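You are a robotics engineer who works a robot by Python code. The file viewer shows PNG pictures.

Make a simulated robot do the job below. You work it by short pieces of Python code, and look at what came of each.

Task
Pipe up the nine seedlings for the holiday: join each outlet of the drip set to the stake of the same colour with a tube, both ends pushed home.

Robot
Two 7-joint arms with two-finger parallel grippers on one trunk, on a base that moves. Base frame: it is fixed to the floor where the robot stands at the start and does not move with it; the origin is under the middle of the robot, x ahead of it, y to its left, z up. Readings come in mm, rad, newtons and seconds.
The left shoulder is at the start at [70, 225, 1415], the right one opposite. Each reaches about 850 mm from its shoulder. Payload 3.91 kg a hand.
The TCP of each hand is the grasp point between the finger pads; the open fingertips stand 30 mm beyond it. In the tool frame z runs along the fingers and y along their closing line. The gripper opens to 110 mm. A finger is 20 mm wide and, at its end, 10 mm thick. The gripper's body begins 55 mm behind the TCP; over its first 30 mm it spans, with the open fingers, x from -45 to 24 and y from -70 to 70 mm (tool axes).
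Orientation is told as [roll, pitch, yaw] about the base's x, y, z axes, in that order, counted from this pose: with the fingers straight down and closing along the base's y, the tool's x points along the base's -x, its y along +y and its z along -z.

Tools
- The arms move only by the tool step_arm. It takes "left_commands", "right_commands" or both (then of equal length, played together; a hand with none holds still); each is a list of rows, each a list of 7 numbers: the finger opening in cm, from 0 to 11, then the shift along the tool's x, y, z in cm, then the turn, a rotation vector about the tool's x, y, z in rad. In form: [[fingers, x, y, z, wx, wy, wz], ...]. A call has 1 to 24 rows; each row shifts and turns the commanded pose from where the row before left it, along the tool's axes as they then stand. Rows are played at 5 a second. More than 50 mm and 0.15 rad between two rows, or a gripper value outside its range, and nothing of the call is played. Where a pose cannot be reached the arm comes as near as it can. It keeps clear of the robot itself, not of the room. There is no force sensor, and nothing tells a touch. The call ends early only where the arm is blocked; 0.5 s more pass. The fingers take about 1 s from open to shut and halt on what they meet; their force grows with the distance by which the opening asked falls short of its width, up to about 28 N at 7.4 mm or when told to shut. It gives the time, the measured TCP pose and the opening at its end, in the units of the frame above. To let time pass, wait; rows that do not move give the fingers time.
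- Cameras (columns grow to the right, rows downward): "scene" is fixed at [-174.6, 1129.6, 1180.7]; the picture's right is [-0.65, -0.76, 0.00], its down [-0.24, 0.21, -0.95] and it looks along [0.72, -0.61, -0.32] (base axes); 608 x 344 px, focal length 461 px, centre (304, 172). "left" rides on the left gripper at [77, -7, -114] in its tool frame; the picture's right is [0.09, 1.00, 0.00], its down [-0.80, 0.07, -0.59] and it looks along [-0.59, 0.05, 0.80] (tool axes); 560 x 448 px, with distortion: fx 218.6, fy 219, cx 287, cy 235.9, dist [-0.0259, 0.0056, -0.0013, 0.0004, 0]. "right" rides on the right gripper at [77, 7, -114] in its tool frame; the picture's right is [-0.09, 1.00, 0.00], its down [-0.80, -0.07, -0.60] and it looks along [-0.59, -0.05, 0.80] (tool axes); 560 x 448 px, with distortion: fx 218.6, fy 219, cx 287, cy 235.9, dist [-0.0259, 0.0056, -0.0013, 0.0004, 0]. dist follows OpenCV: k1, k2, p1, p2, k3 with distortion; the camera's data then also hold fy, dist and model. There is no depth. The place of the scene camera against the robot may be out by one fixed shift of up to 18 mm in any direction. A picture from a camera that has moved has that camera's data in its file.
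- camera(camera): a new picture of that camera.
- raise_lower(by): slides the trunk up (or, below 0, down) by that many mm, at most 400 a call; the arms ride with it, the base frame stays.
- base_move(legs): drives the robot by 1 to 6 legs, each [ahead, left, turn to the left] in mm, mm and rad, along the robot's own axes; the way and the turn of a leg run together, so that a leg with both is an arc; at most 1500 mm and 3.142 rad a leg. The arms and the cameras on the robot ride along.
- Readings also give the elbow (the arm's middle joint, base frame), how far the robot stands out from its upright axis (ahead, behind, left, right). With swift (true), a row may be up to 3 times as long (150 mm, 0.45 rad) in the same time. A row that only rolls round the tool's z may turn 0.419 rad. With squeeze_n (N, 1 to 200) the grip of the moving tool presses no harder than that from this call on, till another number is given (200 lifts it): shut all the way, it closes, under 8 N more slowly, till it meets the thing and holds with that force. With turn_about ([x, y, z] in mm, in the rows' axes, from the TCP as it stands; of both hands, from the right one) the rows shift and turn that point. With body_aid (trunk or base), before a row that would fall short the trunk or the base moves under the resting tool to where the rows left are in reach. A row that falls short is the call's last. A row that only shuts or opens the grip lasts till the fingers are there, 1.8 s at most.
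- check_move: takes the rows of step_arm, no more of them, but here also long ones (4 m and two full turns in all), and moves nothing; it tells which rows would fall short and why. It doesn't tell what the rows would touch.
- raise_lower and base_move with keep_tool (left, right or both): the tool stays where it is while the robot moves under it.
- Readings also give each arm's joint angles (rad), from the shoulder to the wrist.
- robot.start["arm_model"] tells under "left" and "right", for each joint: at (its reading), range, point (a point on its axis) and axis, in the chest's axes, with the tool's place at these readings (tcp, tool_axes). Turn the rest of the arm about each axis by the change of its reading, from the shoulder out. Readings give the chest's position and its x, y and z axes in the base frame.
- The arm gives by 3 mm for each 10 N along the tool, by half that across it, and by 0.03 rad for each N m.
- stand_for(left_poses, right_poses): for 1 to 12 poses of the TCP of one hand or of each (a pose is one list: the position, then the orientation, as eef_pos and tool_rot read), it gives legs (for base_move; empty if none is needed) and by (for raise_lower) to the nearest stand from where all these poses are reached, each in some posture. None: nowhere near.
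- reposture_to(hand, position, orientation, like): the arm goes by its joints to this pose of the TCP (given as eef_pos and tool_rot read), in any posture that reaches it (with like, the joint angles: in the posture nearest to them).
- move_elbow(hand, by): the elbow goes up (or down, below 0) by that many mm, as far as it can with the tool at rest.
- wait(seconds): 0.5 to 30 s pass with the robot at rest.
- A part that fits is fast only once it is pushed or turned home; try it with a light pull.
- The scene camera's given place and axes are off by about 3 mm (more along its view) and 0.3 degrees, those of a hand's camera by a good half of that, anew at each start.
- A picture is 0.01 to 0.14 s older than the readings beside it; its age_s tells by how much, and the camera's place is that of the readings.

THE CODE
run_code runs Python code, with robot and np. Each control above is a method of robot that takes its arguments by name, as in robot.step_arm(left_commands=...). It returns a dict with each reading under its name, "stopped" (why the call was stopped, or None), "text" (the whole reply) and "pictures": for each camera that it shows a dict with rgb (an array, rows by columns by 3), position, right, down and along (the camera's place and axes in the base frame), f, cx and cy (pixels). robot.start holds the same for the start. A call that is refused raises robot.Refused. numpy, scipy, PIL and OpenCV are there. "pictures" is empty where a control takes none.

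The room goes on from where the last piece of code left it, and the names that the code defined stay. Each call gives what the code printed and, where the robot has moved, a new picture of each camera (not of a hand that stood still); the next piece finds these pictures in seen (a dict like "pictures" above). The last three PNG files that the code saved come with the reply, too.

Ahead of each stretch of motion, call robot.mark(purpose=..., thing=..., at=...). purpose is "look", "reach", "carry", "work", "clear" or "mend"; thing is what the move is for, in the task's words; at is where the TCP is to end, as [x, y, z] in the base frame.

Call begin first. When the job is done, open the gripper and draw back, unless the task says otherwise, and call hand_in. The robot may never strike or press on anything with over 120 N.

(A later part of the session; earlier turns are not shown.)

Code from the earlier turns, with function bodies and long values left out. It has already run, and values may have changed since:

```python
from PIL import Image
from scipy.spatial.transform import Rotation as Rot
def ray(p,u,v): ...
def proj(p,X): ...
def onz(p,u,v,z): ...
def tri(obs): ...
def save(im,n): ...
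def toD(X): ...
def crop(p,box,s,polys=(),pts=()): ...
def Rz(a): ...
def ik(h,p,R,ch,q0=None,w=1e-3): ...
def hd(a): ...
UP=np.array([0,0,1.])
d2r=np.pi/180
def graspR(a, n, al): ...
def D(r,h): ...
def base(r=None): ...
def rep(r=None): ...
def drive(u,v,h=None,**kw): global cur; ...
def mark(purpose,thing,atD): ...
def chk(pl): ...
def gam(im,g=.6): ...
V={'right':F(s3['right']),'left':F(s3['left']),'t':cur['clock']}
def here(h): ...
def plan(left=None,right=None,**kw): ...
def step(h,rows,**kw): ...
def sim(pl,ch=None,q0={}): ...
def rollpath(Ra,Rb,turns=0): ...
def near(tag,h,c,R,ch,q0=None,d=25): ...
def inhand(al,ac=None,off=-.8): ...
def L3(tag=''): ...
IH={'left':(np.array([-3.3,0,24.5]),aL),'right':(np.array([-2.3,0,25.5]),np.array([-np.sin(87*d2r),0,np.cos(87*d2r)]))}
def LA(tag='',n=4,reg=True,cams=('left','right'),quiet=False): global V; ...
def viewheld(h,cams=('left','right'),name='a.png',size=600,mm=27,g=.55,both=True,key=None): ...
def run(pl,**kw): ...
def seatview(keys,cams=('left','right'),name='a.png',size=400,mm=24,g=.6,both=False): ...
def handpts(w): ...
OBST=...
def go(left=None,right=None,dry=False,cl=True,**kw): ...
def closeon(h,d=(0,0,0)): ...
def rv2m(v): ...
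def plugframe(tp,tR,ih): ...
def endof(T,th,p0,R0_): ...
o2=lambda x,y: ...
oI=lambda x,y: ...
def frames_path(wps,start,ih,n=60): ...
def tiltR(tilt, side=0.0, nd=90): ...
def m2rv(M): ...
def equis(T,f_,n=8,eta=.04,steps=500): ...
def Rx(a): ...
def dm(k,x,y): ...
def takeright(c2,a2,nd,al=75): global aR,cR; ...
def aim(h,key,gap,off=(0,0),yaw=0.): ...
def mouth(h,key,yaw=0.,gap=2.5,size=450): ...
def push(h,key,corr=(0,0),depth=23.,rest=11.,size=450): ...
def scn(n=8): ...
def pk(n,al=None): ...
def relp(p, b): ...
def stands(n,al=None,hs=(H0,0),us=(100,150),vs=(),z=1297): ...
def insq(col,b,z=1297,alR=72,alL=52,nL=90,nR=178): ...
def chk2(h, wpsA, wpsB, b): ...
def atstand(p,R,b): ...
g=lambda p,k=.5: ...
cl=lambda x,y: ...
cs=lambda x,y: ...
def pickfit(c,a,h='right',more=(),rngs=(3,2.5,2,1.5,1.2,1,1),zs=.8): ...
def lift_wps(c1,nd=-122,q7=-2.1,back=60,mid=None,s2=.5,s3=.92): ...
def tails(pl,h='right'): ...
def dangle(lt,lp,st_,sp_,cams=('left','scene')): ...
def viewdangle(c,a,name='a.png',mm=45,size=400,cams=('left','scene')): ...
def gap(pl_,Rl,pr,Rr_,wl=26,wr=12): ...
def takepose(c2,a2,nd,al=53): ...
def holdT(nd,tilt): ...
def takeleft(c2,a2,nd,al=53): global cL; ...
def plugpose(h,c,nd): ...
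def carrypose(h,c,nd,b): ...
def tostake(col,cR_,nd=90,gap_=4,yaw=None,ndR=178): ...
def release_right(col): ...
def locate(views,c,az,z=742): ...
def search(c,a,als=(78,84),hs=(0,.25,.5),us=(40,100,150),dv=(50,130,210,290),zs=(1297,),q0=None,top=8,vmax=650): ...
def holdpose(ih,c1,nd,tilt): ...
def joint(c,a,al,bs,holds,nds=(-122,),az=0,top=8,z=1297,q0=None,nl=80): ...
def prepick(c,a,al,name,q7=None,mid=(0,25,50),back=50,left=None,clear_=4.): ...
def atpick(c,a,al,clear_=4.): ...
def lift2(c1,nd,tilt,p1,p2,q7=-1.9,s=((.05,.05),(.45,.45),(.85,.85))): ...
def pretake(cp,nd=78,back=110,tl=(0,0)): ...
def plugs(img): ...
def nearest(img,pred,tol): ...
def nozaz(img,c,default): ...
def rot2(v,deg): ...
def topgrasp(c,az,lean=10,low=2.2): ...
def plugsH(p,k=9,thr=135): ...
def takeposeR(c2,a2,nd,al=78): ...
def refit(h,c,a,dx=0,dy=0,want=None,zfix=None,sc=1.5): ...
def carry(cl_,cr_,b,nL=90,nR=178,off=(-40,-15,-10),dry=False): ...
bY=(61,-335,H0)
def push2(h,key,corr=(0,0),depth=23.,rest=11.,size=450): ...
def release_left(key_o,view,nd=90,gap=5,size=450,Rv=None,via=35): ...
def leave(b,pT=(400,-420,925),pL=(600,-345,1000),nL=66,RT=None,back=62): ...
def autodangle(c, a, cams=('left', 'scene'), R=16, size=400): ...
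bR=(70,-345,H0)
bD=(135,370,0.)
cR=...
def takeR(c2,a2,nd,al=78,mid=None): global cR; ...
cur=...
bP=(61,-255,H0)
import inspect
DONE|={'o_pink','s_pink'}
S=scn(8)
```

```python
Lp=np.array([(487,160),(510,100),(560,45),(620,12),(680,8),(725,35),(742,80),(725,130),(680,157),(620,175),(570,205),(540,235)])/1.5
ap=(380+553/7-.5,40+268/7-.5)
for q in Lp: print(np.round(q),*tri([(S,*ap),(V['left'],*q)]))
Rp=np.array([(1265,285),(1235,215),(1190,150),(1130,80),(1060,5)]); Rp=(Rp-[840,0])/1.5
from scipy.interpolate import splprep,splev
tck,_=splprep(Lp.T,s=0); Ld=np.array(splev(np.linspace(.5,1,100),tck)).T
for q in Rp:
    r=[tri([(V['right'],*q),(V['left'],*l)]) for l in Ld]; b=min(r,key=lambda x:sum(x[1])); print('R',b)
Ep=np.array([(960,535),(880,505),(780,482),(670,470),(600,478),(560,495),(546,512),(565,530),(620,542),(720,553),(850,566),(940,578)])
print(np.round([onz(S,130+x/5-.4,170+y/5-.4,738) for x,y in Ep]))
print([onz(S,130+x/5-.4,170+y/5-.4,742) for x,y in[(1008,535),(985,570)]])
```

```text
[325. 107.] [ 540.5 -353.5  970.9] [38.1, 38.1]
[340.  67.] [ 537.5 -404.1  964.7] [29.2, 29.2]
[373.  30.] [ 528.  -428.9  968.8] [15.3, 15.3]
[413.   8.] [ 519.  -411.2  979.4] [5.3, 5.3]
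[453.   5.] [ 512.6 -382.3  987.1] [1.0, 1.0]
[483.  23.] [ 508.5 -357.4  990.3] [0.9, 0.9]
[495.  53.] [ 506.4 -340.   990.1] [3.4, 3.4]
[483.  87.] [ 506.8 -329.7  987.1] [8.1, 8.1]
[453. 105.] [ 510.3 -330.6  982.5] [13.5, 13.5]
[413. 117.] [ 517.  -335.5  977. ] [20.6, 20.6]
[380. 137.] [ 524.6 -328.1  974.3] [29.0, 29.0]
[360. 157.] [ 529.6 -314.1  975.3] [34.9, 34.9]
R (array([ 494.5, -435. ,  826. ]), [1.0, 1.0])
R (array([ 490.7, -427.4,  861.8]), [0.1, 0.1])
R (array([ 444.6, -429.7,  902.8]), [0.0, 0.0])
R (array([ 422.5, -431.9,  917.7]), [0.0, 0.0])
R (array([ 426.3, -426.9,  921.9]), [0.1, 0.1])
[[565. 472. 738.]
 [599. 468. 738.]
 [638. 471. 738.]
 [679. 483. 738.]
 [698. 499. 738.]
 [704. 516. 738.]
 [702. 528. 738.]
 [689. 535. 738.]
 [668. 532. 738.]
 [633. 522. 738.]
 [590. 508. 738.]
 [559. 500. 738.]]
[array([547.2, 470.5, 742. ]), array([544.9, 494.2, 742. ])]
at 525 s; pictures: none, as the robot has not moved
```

```python
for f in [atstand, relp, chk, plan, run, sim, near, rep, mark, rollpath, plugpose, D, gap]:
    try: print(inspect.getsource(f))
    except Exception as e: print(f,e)
rep()
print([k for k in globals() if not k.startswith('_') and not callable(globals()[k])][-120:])
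```

```text
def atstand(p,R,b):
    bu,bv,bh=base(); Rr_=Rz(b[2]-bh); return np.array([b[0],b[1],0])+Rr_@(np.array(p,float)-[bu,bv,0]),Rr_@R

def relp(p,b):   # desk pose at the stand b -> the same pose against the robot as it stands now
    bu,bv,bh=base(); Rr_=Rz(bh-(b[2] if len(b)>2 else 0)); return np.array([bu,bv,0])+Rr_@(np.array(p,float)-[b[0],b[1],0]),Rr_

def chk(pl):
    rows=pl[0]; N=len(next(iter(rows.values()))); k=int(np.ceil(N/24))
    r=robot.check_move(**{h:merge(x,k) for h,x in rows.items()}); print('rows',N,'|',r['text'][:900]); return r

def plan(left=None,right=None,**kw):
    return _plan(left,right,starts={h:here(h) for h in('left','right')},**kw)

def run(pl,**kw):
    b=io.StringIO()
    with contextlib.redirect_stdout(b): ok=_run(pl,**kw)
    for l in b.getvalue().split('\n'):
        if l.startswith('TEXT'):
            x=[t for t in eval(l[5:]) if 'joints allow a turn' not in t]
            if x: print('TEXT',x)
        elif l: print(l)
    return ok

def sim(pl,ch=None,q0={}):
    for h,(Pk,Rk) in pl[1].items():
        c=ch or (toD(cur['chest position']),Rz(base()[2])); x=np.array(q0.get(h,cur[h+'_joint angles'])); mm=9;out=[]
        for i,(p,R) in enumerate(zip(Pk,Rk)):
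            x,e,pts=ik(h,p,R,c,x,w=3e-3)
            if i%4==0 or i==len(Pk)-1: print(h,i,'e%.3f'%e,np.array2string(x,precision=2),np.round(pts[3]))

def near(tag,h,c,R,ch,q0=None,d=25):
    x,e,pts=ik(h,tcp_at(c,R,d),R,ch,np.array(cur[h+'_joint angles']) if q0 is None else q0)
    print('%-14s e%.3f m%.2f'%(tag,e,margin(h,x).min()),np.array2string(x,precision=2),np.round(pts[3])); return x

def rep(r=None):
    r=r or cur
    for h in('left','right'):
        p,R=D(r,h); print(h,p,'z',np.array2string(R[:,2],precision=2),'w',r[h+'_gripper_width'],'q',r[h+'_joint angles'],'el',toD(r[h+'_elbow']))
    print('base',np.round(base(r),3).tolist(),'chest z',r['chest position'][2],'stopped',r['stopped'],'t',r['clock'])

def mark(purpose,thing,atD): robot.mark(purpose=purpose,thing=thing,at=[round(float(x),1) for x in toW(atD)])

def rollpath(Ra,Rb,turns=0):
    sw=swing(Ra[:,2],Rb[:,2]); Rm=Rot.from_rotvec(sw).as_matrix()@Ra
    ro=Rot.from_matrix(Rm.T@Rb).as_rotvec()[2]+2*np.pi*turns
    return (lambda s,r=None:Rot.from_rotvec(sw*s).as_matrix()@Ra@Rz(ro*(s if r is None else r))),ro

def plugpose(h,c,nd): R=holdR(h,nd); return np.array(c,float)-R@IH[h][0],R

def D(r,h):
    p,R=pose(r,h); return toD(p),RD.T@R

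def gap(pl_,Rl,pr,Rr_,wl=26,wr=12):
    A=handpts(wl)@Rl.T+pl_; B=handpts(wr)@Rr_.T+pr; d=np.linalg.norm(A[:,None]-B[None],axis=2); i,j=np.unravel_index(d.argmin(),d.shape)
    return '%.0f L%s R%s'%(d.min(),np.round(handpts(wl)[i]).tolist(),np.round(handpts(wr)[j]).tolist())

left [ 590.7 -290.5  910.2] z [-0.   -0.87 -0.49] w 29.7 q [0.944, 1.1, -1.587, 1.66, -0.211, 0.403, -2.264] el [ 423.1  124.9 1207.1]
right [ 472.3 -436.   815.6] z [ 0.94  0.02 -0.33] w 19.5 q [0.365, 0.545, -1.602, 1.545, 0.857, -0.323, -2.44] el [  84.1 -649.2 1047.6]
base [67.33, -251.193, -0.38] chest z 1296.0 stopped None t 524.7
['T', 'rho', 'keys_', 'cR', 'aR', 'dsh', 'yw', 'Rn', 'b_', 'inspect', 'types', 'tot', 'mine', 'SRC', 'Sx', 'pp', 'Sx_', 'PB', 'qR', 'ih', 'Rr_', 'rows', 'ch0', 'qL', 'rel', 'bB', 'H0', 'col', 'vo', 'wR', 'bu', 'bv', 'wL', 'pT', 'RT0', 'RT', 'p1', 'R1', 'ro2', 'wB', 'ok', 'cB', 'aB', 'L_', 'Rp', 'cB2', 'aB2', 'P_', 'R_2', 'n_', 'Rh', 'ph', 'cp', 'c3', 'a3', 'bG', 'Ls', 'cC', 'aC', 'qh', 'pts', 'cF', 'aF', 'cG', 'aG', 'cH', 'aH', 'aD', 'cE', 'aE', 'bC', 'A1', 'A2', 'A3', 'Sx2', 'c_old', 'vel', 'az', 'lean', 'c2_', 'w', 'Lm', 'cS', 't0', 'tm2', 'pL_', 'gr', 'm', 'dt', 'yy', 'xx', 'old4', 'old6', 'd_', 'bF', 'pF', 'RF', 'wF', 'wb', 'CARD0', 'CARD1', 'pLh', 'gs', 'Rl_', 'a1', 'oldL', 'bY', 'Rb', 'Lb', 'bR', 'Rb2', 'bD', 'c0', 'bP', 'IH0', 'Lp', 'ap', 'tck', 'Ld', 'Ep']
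at 525 s; pictures: none, as the robot has not moved
```

```python
print('bD',bD,'bR',bR,'bP',bP,'bY',bY)
bE=(135,365,0)
ch=lambda b:(np.array([b[0],b[1],0])+Rz(b[2]-base()[2])@(toD(cur['chest position'])-[base()[0],base()[1],0]),Rz(b[2]))
pg,Rg=topgrasp((668,532),193,0,low=4); print(pg,Rg[:,0])
x=np.array(cur['left_joint angles'])
pL0=np.array([600,-265,1000.]); RL0=graspR(-UP,hd(66*d2r),52*d2r)
p1,R1=atstand(pL0,RL0,bE); print('left at stand',p1,R1[:,2],R1[:,0])
f,ro=rollpath(R1,Rg); print('roll',ro)
x,e,pts=ik('left',p1,R1,ch(bE),x,w=3e-3); print(np.round(x,2).tolist(),e)
for s in np.linspace(0,1,7)[1:]:
    x,e,pts=ik('left',p1+(pg-p1)*s,f(s),ch(bE),x,w=3e-3); print(np.round(x,2).tolist(),round(e,3))
Rl=Rot.from_rotvec([-42*d2r,0,0]).as_matrix()@Rg; print(Rl[:,2])
x,e,pts=ik('left',np.array([625,450,1165.]),Rl,ch(bE),x,w=3e-3); print(np.round(x,2).tolist(),round(e,3))
RT=graspR(-UP,hd(-160*d2r),72*d2r); pT=np.array([348,-451,915.]); print('right at stand',atstand(pT,RT,bE))
```

```text
bD (135, 370, 0.0) bR (70, -345, -0.381) bP (61, -255, -0.381) bY (61, -335, -0.381)
[668. 532. 769.] [ 1.   0.2 -0. ]
left at stand [ 634.8  549.8 1000. ] [-0.  -0.8 -0.6] [-0.  -0.6  0.8]
roll -1.8365681500327988
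[1.39, 1.05, -1.7, 1.55, -0.8, 0.71, -2.52] 1.420960617985864e-05
[1.36, 0.97, -1.7, 1.51, -0.87, 0.56, -2.24] 0.0
[1.33, 0.88, -1.7, 1.45, -0.92, 0.41, -1.95] 0.0
[1.28, 0.77, -1.7, 1.38, -0.97, 0.25, -1.66] 0.0
[1.23, 0.66, -1.7, 1.27, -1.01, 0.1, -1.36] 0.0
[1.18, 0.52, -1.7, 1.12, -1.05, -0.04, -1.07] 0.0
[1.11, 0.35, -1.7, 0.91, -1.08, -0.16, -0.8] 0.0
[-0.  -0.7 -0.7]
[1.39, 0.85, -1.1, 1.75, -1.33, 0.4, -0.35] 0.0
right at stand (array([469.8, 283.6, 915. ]), array([[ 0.2,  0.7,  0.7],
       [ 0.2, -0.7,  0.6],
       [ 1. ,  0. , -0.3]]))
at 525 s; pictures: none, as the robot has not moved
```

```python
ok=leave(bE,pT=(348,-451,915),pL=(605,-265,1000),nL=66,RT=RT)
if ok:
    LA('left_tray',n=2,quiet=True); seatview(['o_pink','s_pink'],both=True)
    pg,Rg=topgrasp((668,532),193,0,low=4); mark('reach','next loose tube',pg)
    drive(*bE); rep()
    L3('atE'); save(np.array(Image.fromarray(gam(V['left']['rgb'],.8)).resize((1120,896),Image.BICUBIC)),'b.png')
```

```text
left clearance {'books': '61@0', 'pots': '46@0'}
right clearance {'pots': '27@0'}
rows 9 | every row is in reach
left [642.3 561.7 998.9] z [-0.03 -0.79 -0.62] w 32.4 q [1.396, 1.051, -1.698, 1.557, -0.81, 0.705, -2.519] el [ 369.4  851.4 1266.2]
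right [475.4 296.7 915.2] z [ 0.71  0.63 -0.32] w 25.7 q [0.408, 1.107, -1.749, 2.136, 0.724, -0.106, -2.553] el [ 264.  -109.8 1157.1]
base [135.646, 376.009, -0.005] chest z 1298.5 stopped None t 532.1
at 532 s; pictures: scene, right, left, a.png, b.png
```

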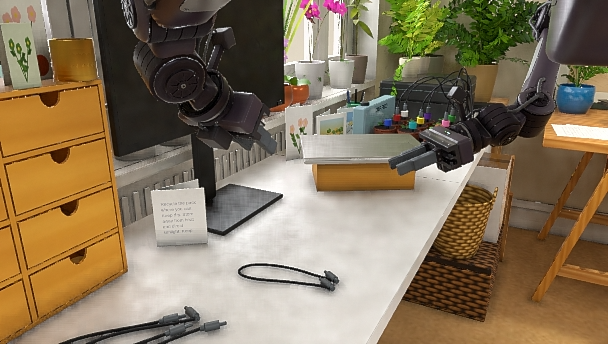

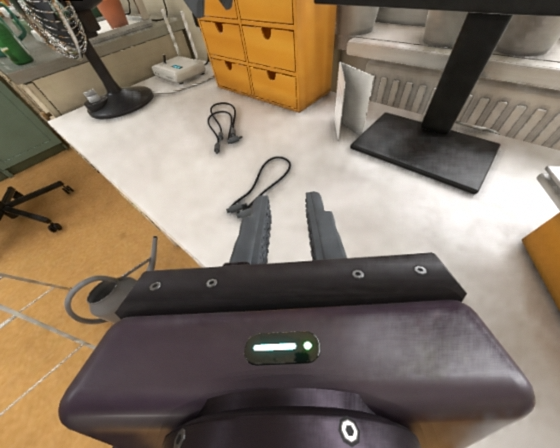

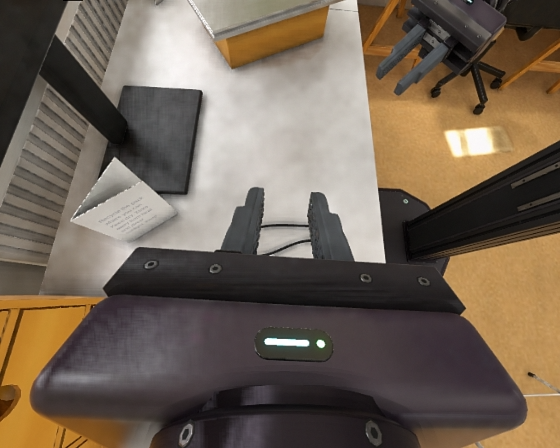

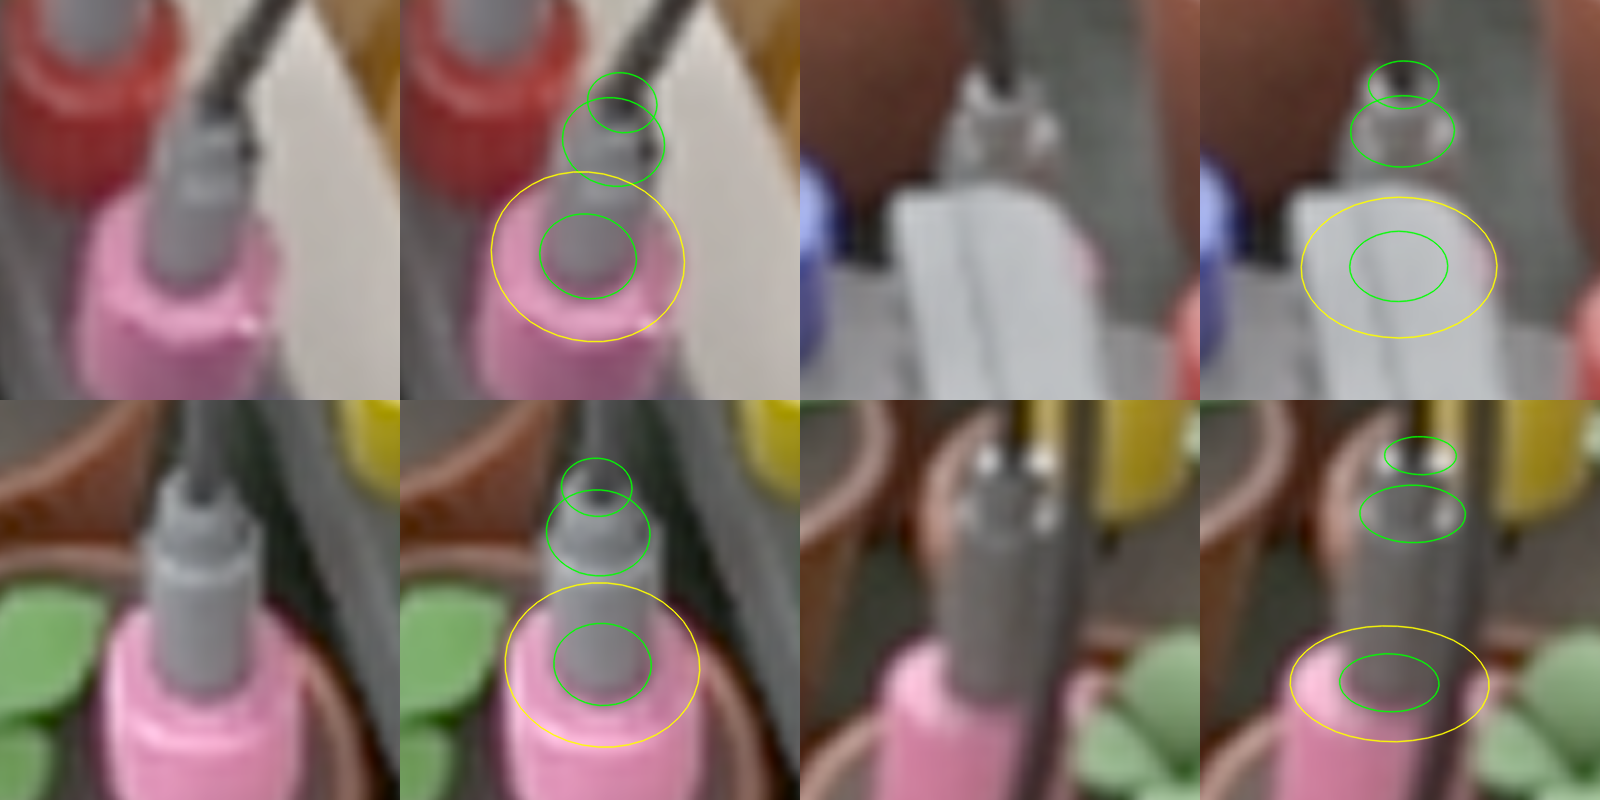

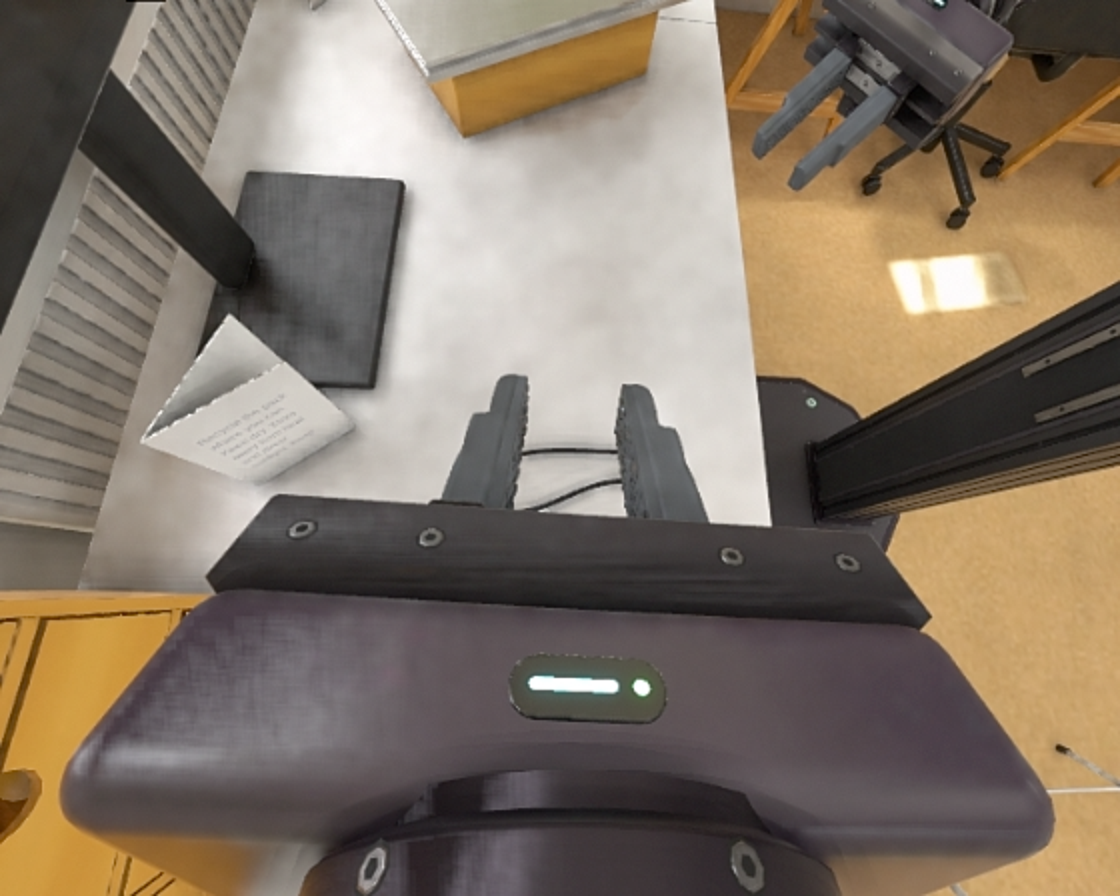

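```python
EL=np.array([onz(S,130+x/5-.4,170+y/5-.4,738) for x,y in Ep])
a_=crop(g(V['right'],.8),(190,90,330,230),6,[EL]); b_=crop(g(V['left'],.8),(220,160,360,300),6,[EL])
save(np.hstack([a_,b_]),'a.png')
save(crop(g(V['right'],.8),(190,85,270,165),10),'b.png')
```

```text
at 532 s; pictures: a.png, b.png
```

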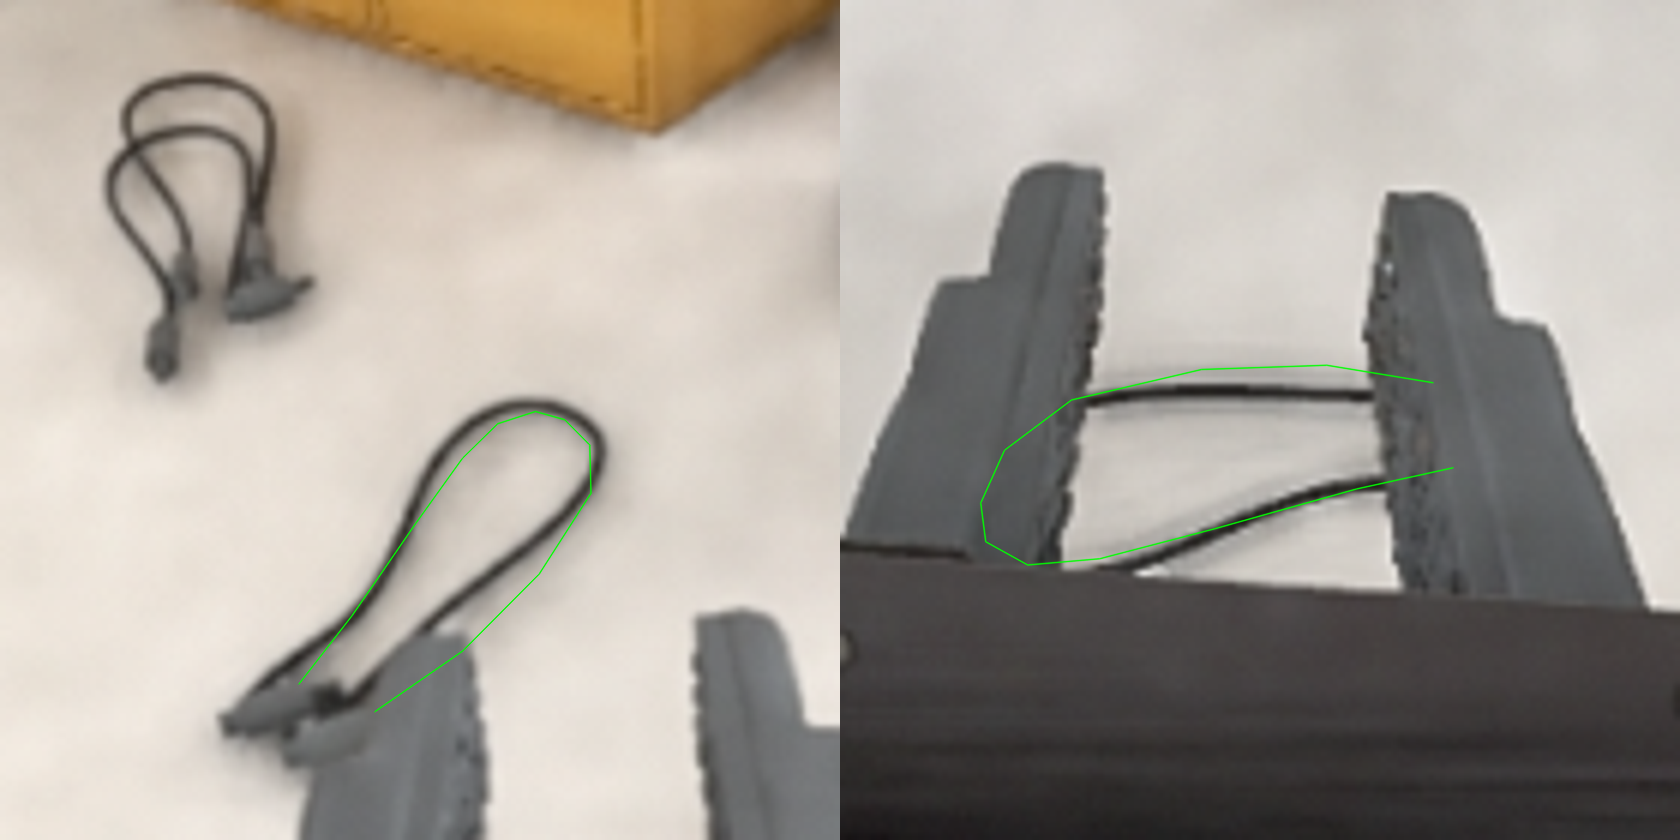

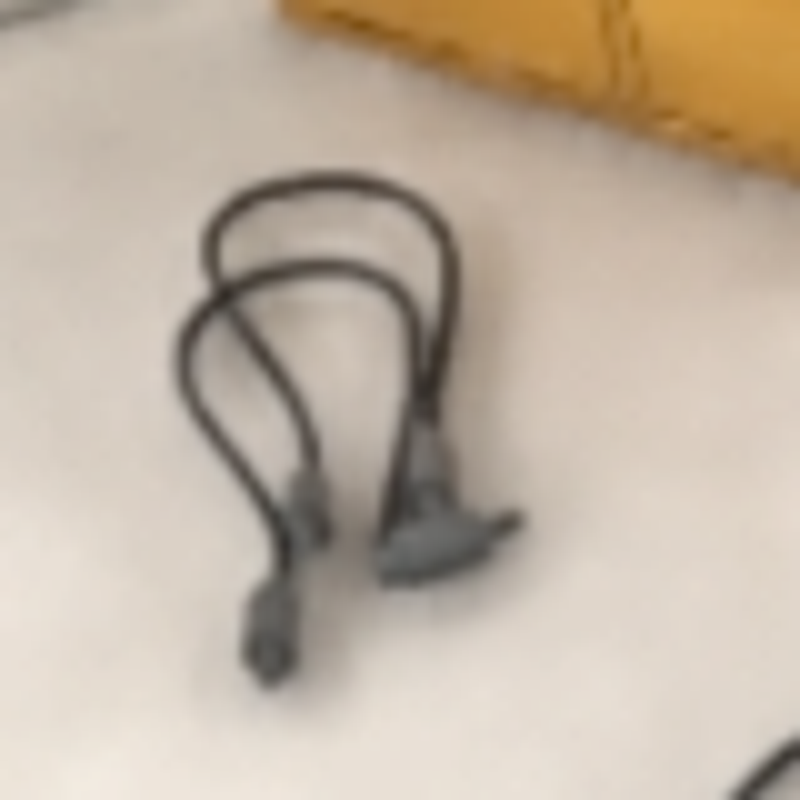

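```python
pg,Rg=topgrasp((672,536),190,0,low=4); mark('reach','next loose tube',pg)
tp,tR=here('left'); f,ro=rollpath(tR,Rg)
ok=go([(.6,(tp+pg)/2+[0,0,0],f(.65),2.6),(1,pg+[0,0,42],Rg,2.4)],None,v=30,w=.13)
L3('overE'); p=V['left']
save(crop(g(p,.8),(200,110,380,290),5,[EL],[np.array([672,536,738.])]),'a.png')
```

```text
left clearance {}
rows 18 | every row is in reach
at 537 s; pictures: scene, left, a.png
```

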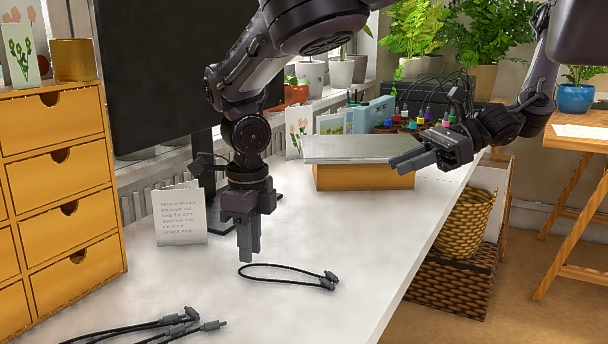

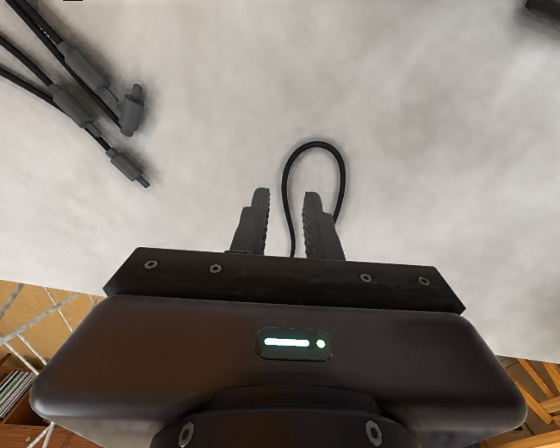

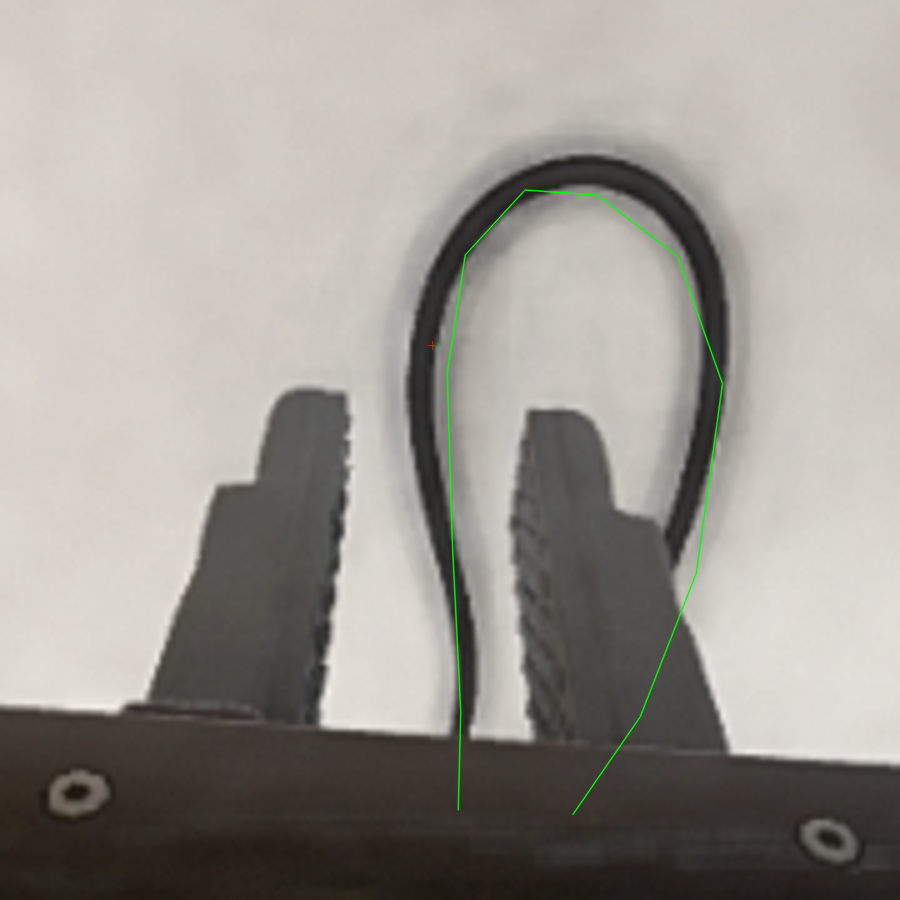

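```python
p=V['left']; q=[onz(p,200+x/5-.4,110+y/5-.4,738) for x,y in[(432,300),(421,370),(424,440)]]; print(q)
c=q[1]+(q[0]-q[1])*.25; az=np.degrees(np.arctan2(*(q[2]-q[0])[[1,0]])); print(c,az)
pg,Rg=topgrasp(c,190,0,low=3); mark('reach','next loose tube',pg)
run(plan(left=[(1,pg,Rg,2.2)],v=16,w=.06)); L3('atE2')
tp,tR=here('left'); print(tp)
tipl=[tp+tR@np.array([x,y,30]) for x,y in[(-10,11),(10,11),(10,21),(-10,21),(-10,11)]]; tipr=[tp+tR@np.array([x,-y,30]) for x,y in[(-10,11),(10,11),(10,21),(-10,21),(-10,11)]]
def cc(p,c,h,s,**k):
    u,v=np.round(proj(p,c)).astype(int); return crop(g(p,.7),(u-h,v-h,u+h,v+h),s,**k)
save(np.hstack([cc(V['left'],c,60,5),cc(V['scene'],c,25,12),cc(V['right'],c,25,12)]),'a.png')
```

```text
[array([679.9, 538.2, 738. ]), array([666.8, 536.8, 738. ]), array([653.3, 532.8, 738. ])]
[670.1 537.2 738. ] -168.59409039963444
[669.6 535.8 767.2]
at 539 s; pictures: scene, left, a.png
```

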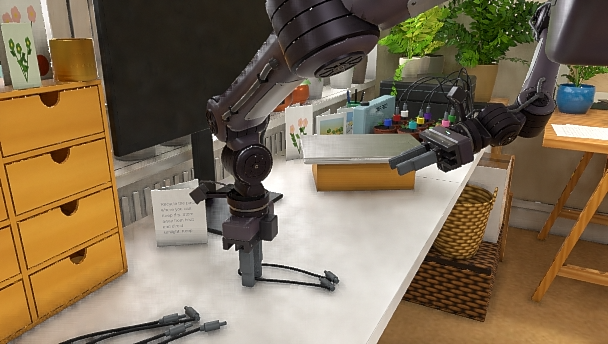

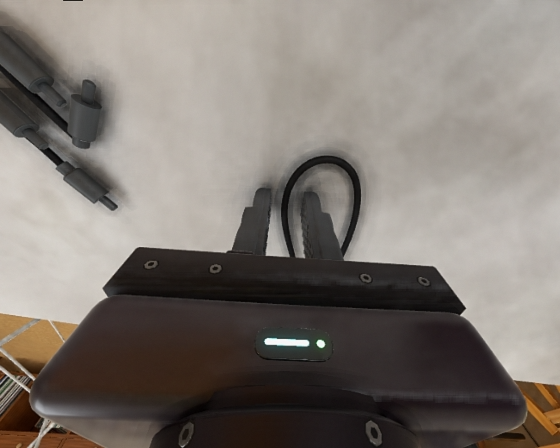

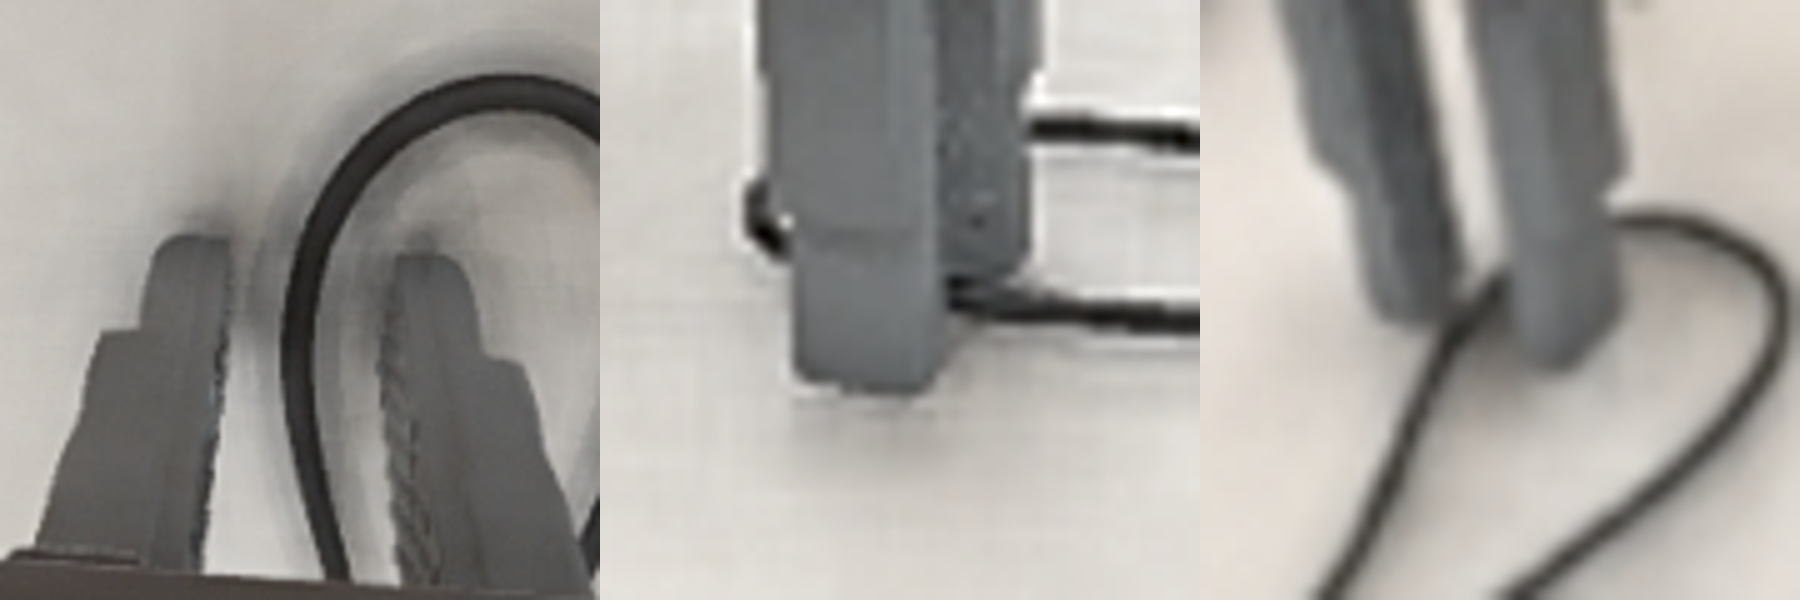

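```python
tp,tR=here('left'); s=tR.T@np.array([0,.8,-.9])/10
step('left',[[2.2,*s,0,0,0],[0.2,0,0,0,0,0,0]]); print('width',cur['left_gripper_width'])
L3('pinchE'); print(here('left')[0])
save(np.hstack([cc(V['left'],c,60,5),cc(V['scene'],c,25,12),cc(V['right'],c,25,12)]),'a.png')
```

```text
width 4.0
[669.7 537.5 765.3]
at 540 s; pictures: scene, left, a.png
```

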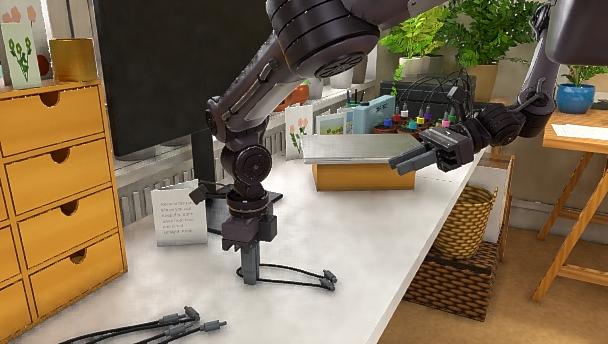

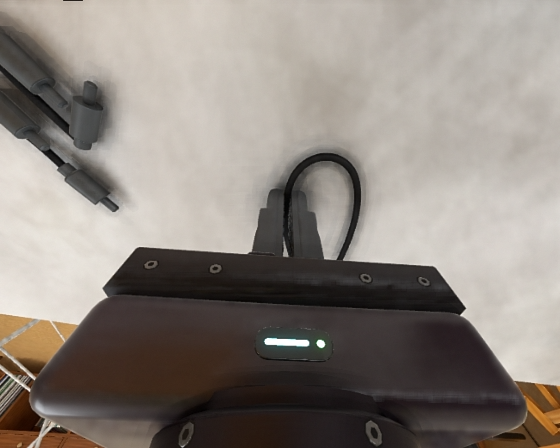

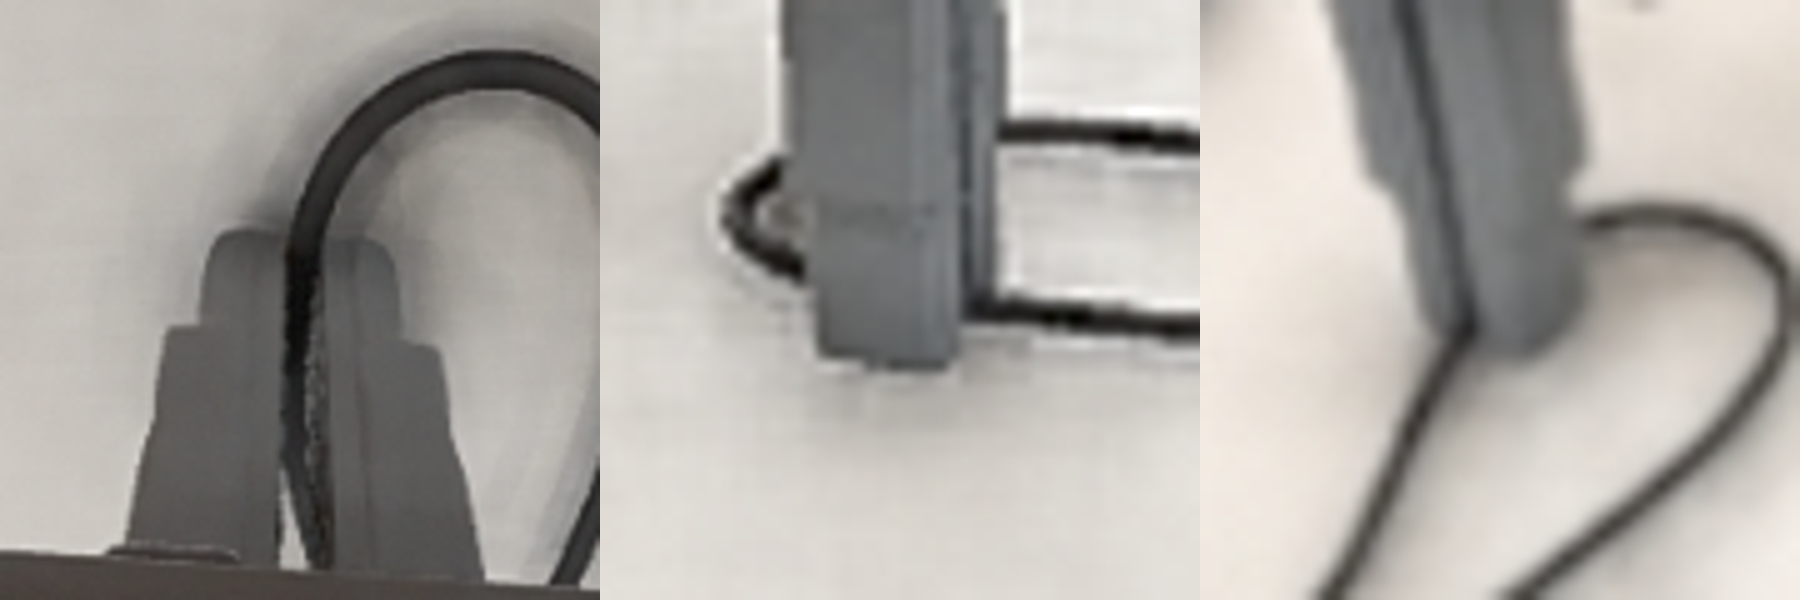

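```python
tp,tR=here('left'); Rg0=topgrasp((0,0),180,0)[1]
Rl=Rot.from_rotvec([-42*d2r,0,0]).as_matrix()@Rg0; f,ro=rollpath(tR,Rl); pl_=np.array([625,455,1165.])
mark('carry','tube, lifted so its plugs hang free',pl_)
ok=go([(.15,tp+[-8,-3,50],tR,.2),(.5,np.array([630,512,945.]),f(.3),.2),(1,pl_,Rl,.2)],None,v=26,w=.1)
L3('liftE'); print(cur['left_gripper_width'])
save(crop(g(V['scene'],.6),(230,30,400,230),5),'a.png')
```

```text
left clearance {'card': '50@0'}
rows 18 | every row is in reach
3.7
at 545 s; pictures: scene, left, a.png
```

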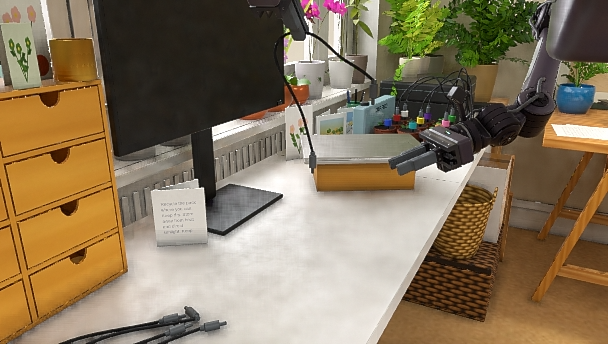

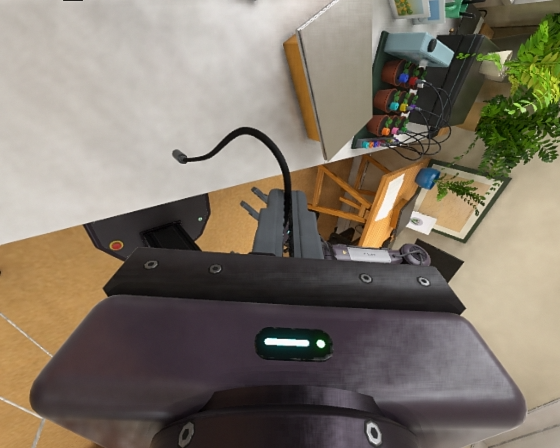

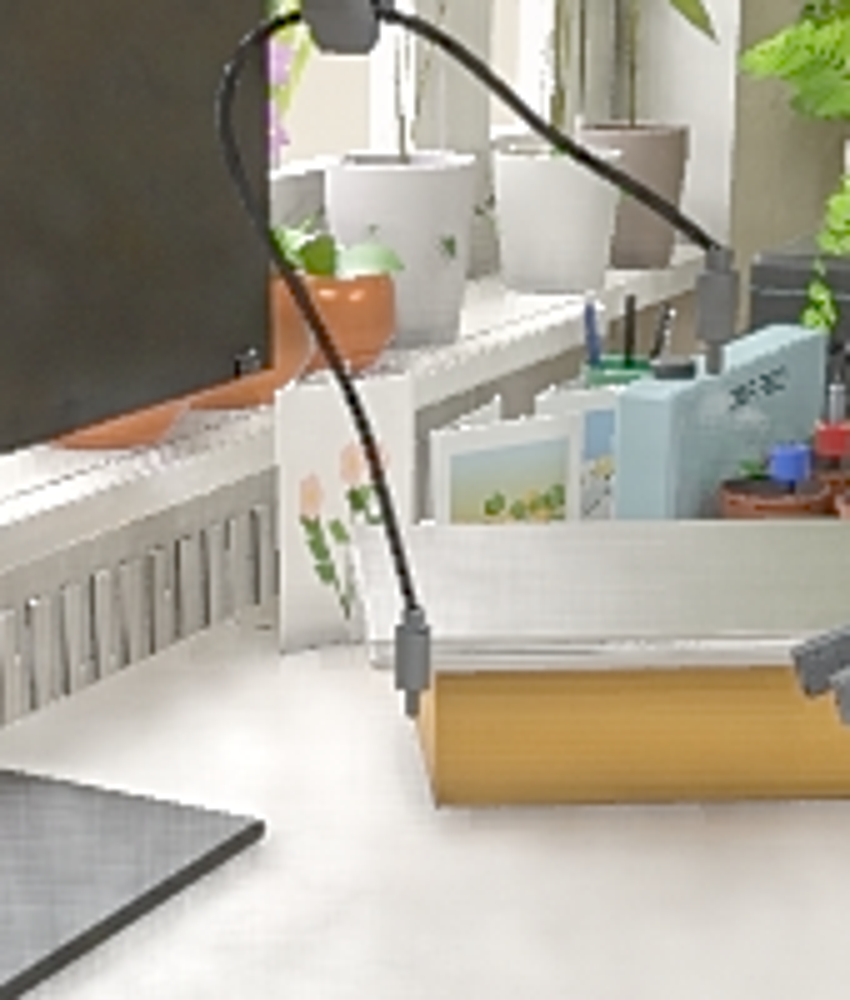

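```python
L3('liftE2')
c0,e=tri([(V['left'],179,157),(V['scene'],230+413/5-.4,30+655/5-.4)]); print(c0,e)
save(np.array(Image.fromarray(gam(V['right']['rgb'],.8)).resize((1120,896),Image.BICUBIC)),'b.png')
c2,a2=autodangle(c0,-UP); print(c2,a2)
```

```text
[600.3 440.8 937.6] [0.5, 0.5]
coarse [601.5 440.5 937.4] [0.0, 0.0]
plug [601.2 440.7 936.9] [-0.016 -0.007 -1.   ] sd [0.12, 0.16, 0.25] [0.012, 0.012] bias [-0.06, -0.06] n [66, 96] rms 0.48
[601.2 440.7 936.9] [-0. -0. -1.]
at 545 s; pictures: b.png, a.png
```

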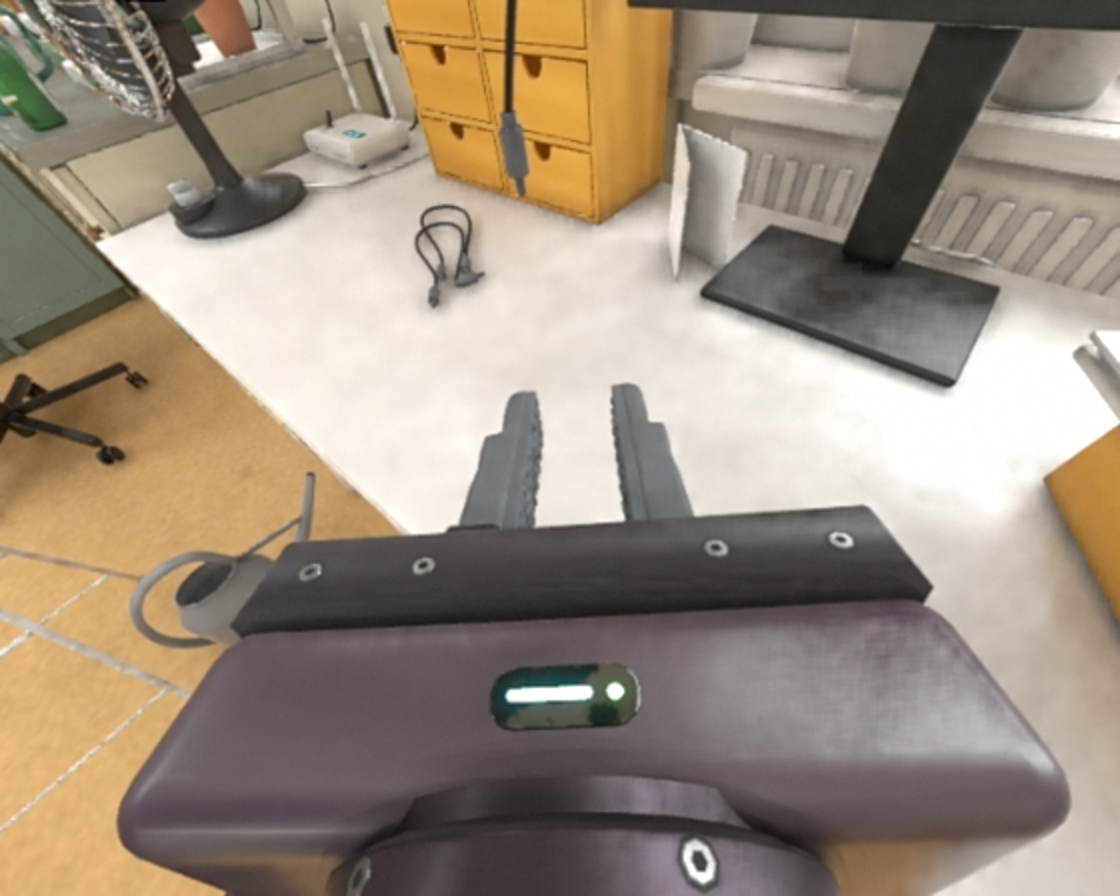

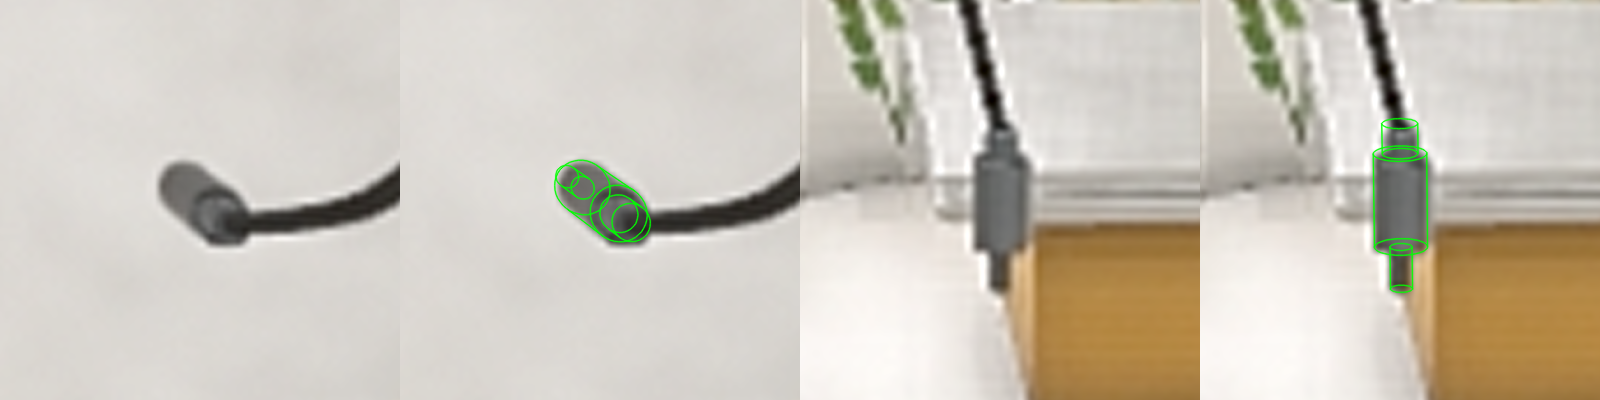

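```python
o,d=ray(V['scene'],230+716/5-.4,30+305/5-.4); tp,tR=here('left'); pin=tp+tR[:,2]*27; print('pinch',pin)
g2,Rg,cR_=takeposeR(c2,a2,-135,78); print(g2,'cam',g2+Rg@np.array([77,7,-114]))
tr,trR=here('right'); f,ro=rollpath(trR,Rg)
for v_ in(380,400,420,440):
    X=o+d*(v_-o[1])/d[1]; Xt=X-[0,0,21]
    print(X,'len %.0f'%np.linalg.norm(X+[0,0,18]-pin),[int(np.linalg.norm(handpts(28)@f(s).T+tr+(g2-tr)*s-Xt,axis=1).min()) for s in np.linspace(0,1,8)])
```

```text
pinch [ 624.5  437.5 1146.2]
[585.1 424.6 945.9] cam [ 524.1  352.8 1046.4]
[ 520.   380.  1054.1] len 140 [132, 118, 107, 94, 76, 62, 46, 34]
[ 513.   400.  1057.4] len 137 [141, 126, 114, 101, 84, 68, 58, 47]
[ 506.   420.  1060.7] len 137 [153, 137, 124, 111, 92, 75, 63, 55]
[ 499.  440. 1064.] len 141 [166, 150, 137, 121, 101, 83, 69, 60]
at 545 s; pictures: none, as the robot has not moved
```

```python
c3,a3,d=takeR(c2,a2,-132)
```

```text
right clearance {}
rows 10 | every row is in reach
plug [599.7 441.6 938.1] [ 0.017  0.031 -0.999] sd [0.12, 0.15, 0.19] [0.006, 0.004] bias [-0.15, -0.02] n [83, 65] rms 0.56
in tool [-2.7 -3.3 24. ] [-0.966, 0.001, 0.259] want [-3.7  0.  24.1] move [-2.4  2.3  1. ]
at 548 s; pictures: scene, right, a.png
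```

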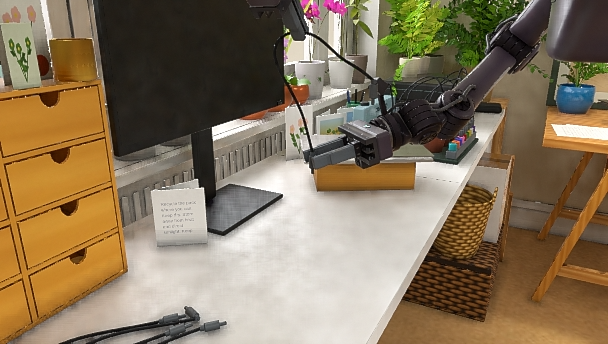

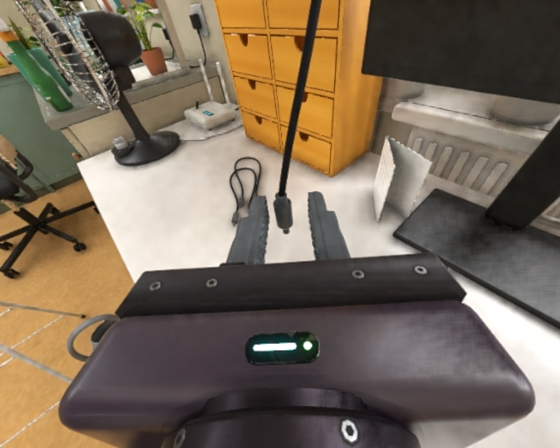

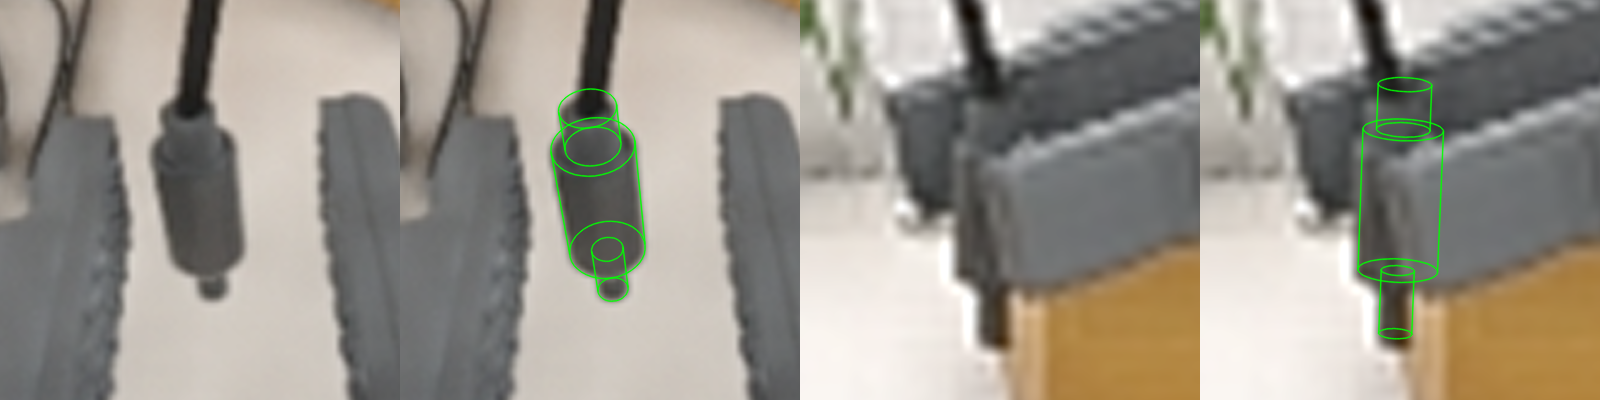

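```python
closeon('right',[d[0],d[1],.4]); IH['right']=(cR,inhand(76*d2r)[1])
L3('gotR'); viewheld('right',cams=('right','scene'),size=450)
bv=base()[1]
ph,Rh=holdpose(IH['right'],(575,bv-10,1075),-120,15); print(ph,Rh[:,2])
tp,tR=here('left'); pl2=np.array([672,bv+15,1085.]); print(gap(pl2,tR,ph,Rh,32,12))
tr,trR=here('right'); f,ro=rollpath(trR,Rh)
print([gap(tp+(pl2-tp)*s,tR,tr+(ph-tr)*s,f(s),10,12) for s in np.linspace(0,1,5)])
```

```text
width 11.4
[ 565.8  345.4 1084.1] [ 0.4  0.9 -0.2]
67 L[-10.0, 16.0, 30.0] R[10.0, 16.0, 30.0]
['137 L[-10.0, 15.0, 30.0] R[109.0, 0.0, -121.0]', '128 L[-10.0, 15.0, 30.0] R[109.0, 0.0, -121.0]', '84 L[-10.0, -15.0, 30.0] R[10.0, 16.0, 30.0]', '56 L[-10.0, -15.0, 30.0] R[10.0, 16.0, 30.0]', '67 L[-10.0, 15.0, 30.0] R[10.0, 16.0, 30.0]']
at 549 s; pictures: scene, right, a.png
```

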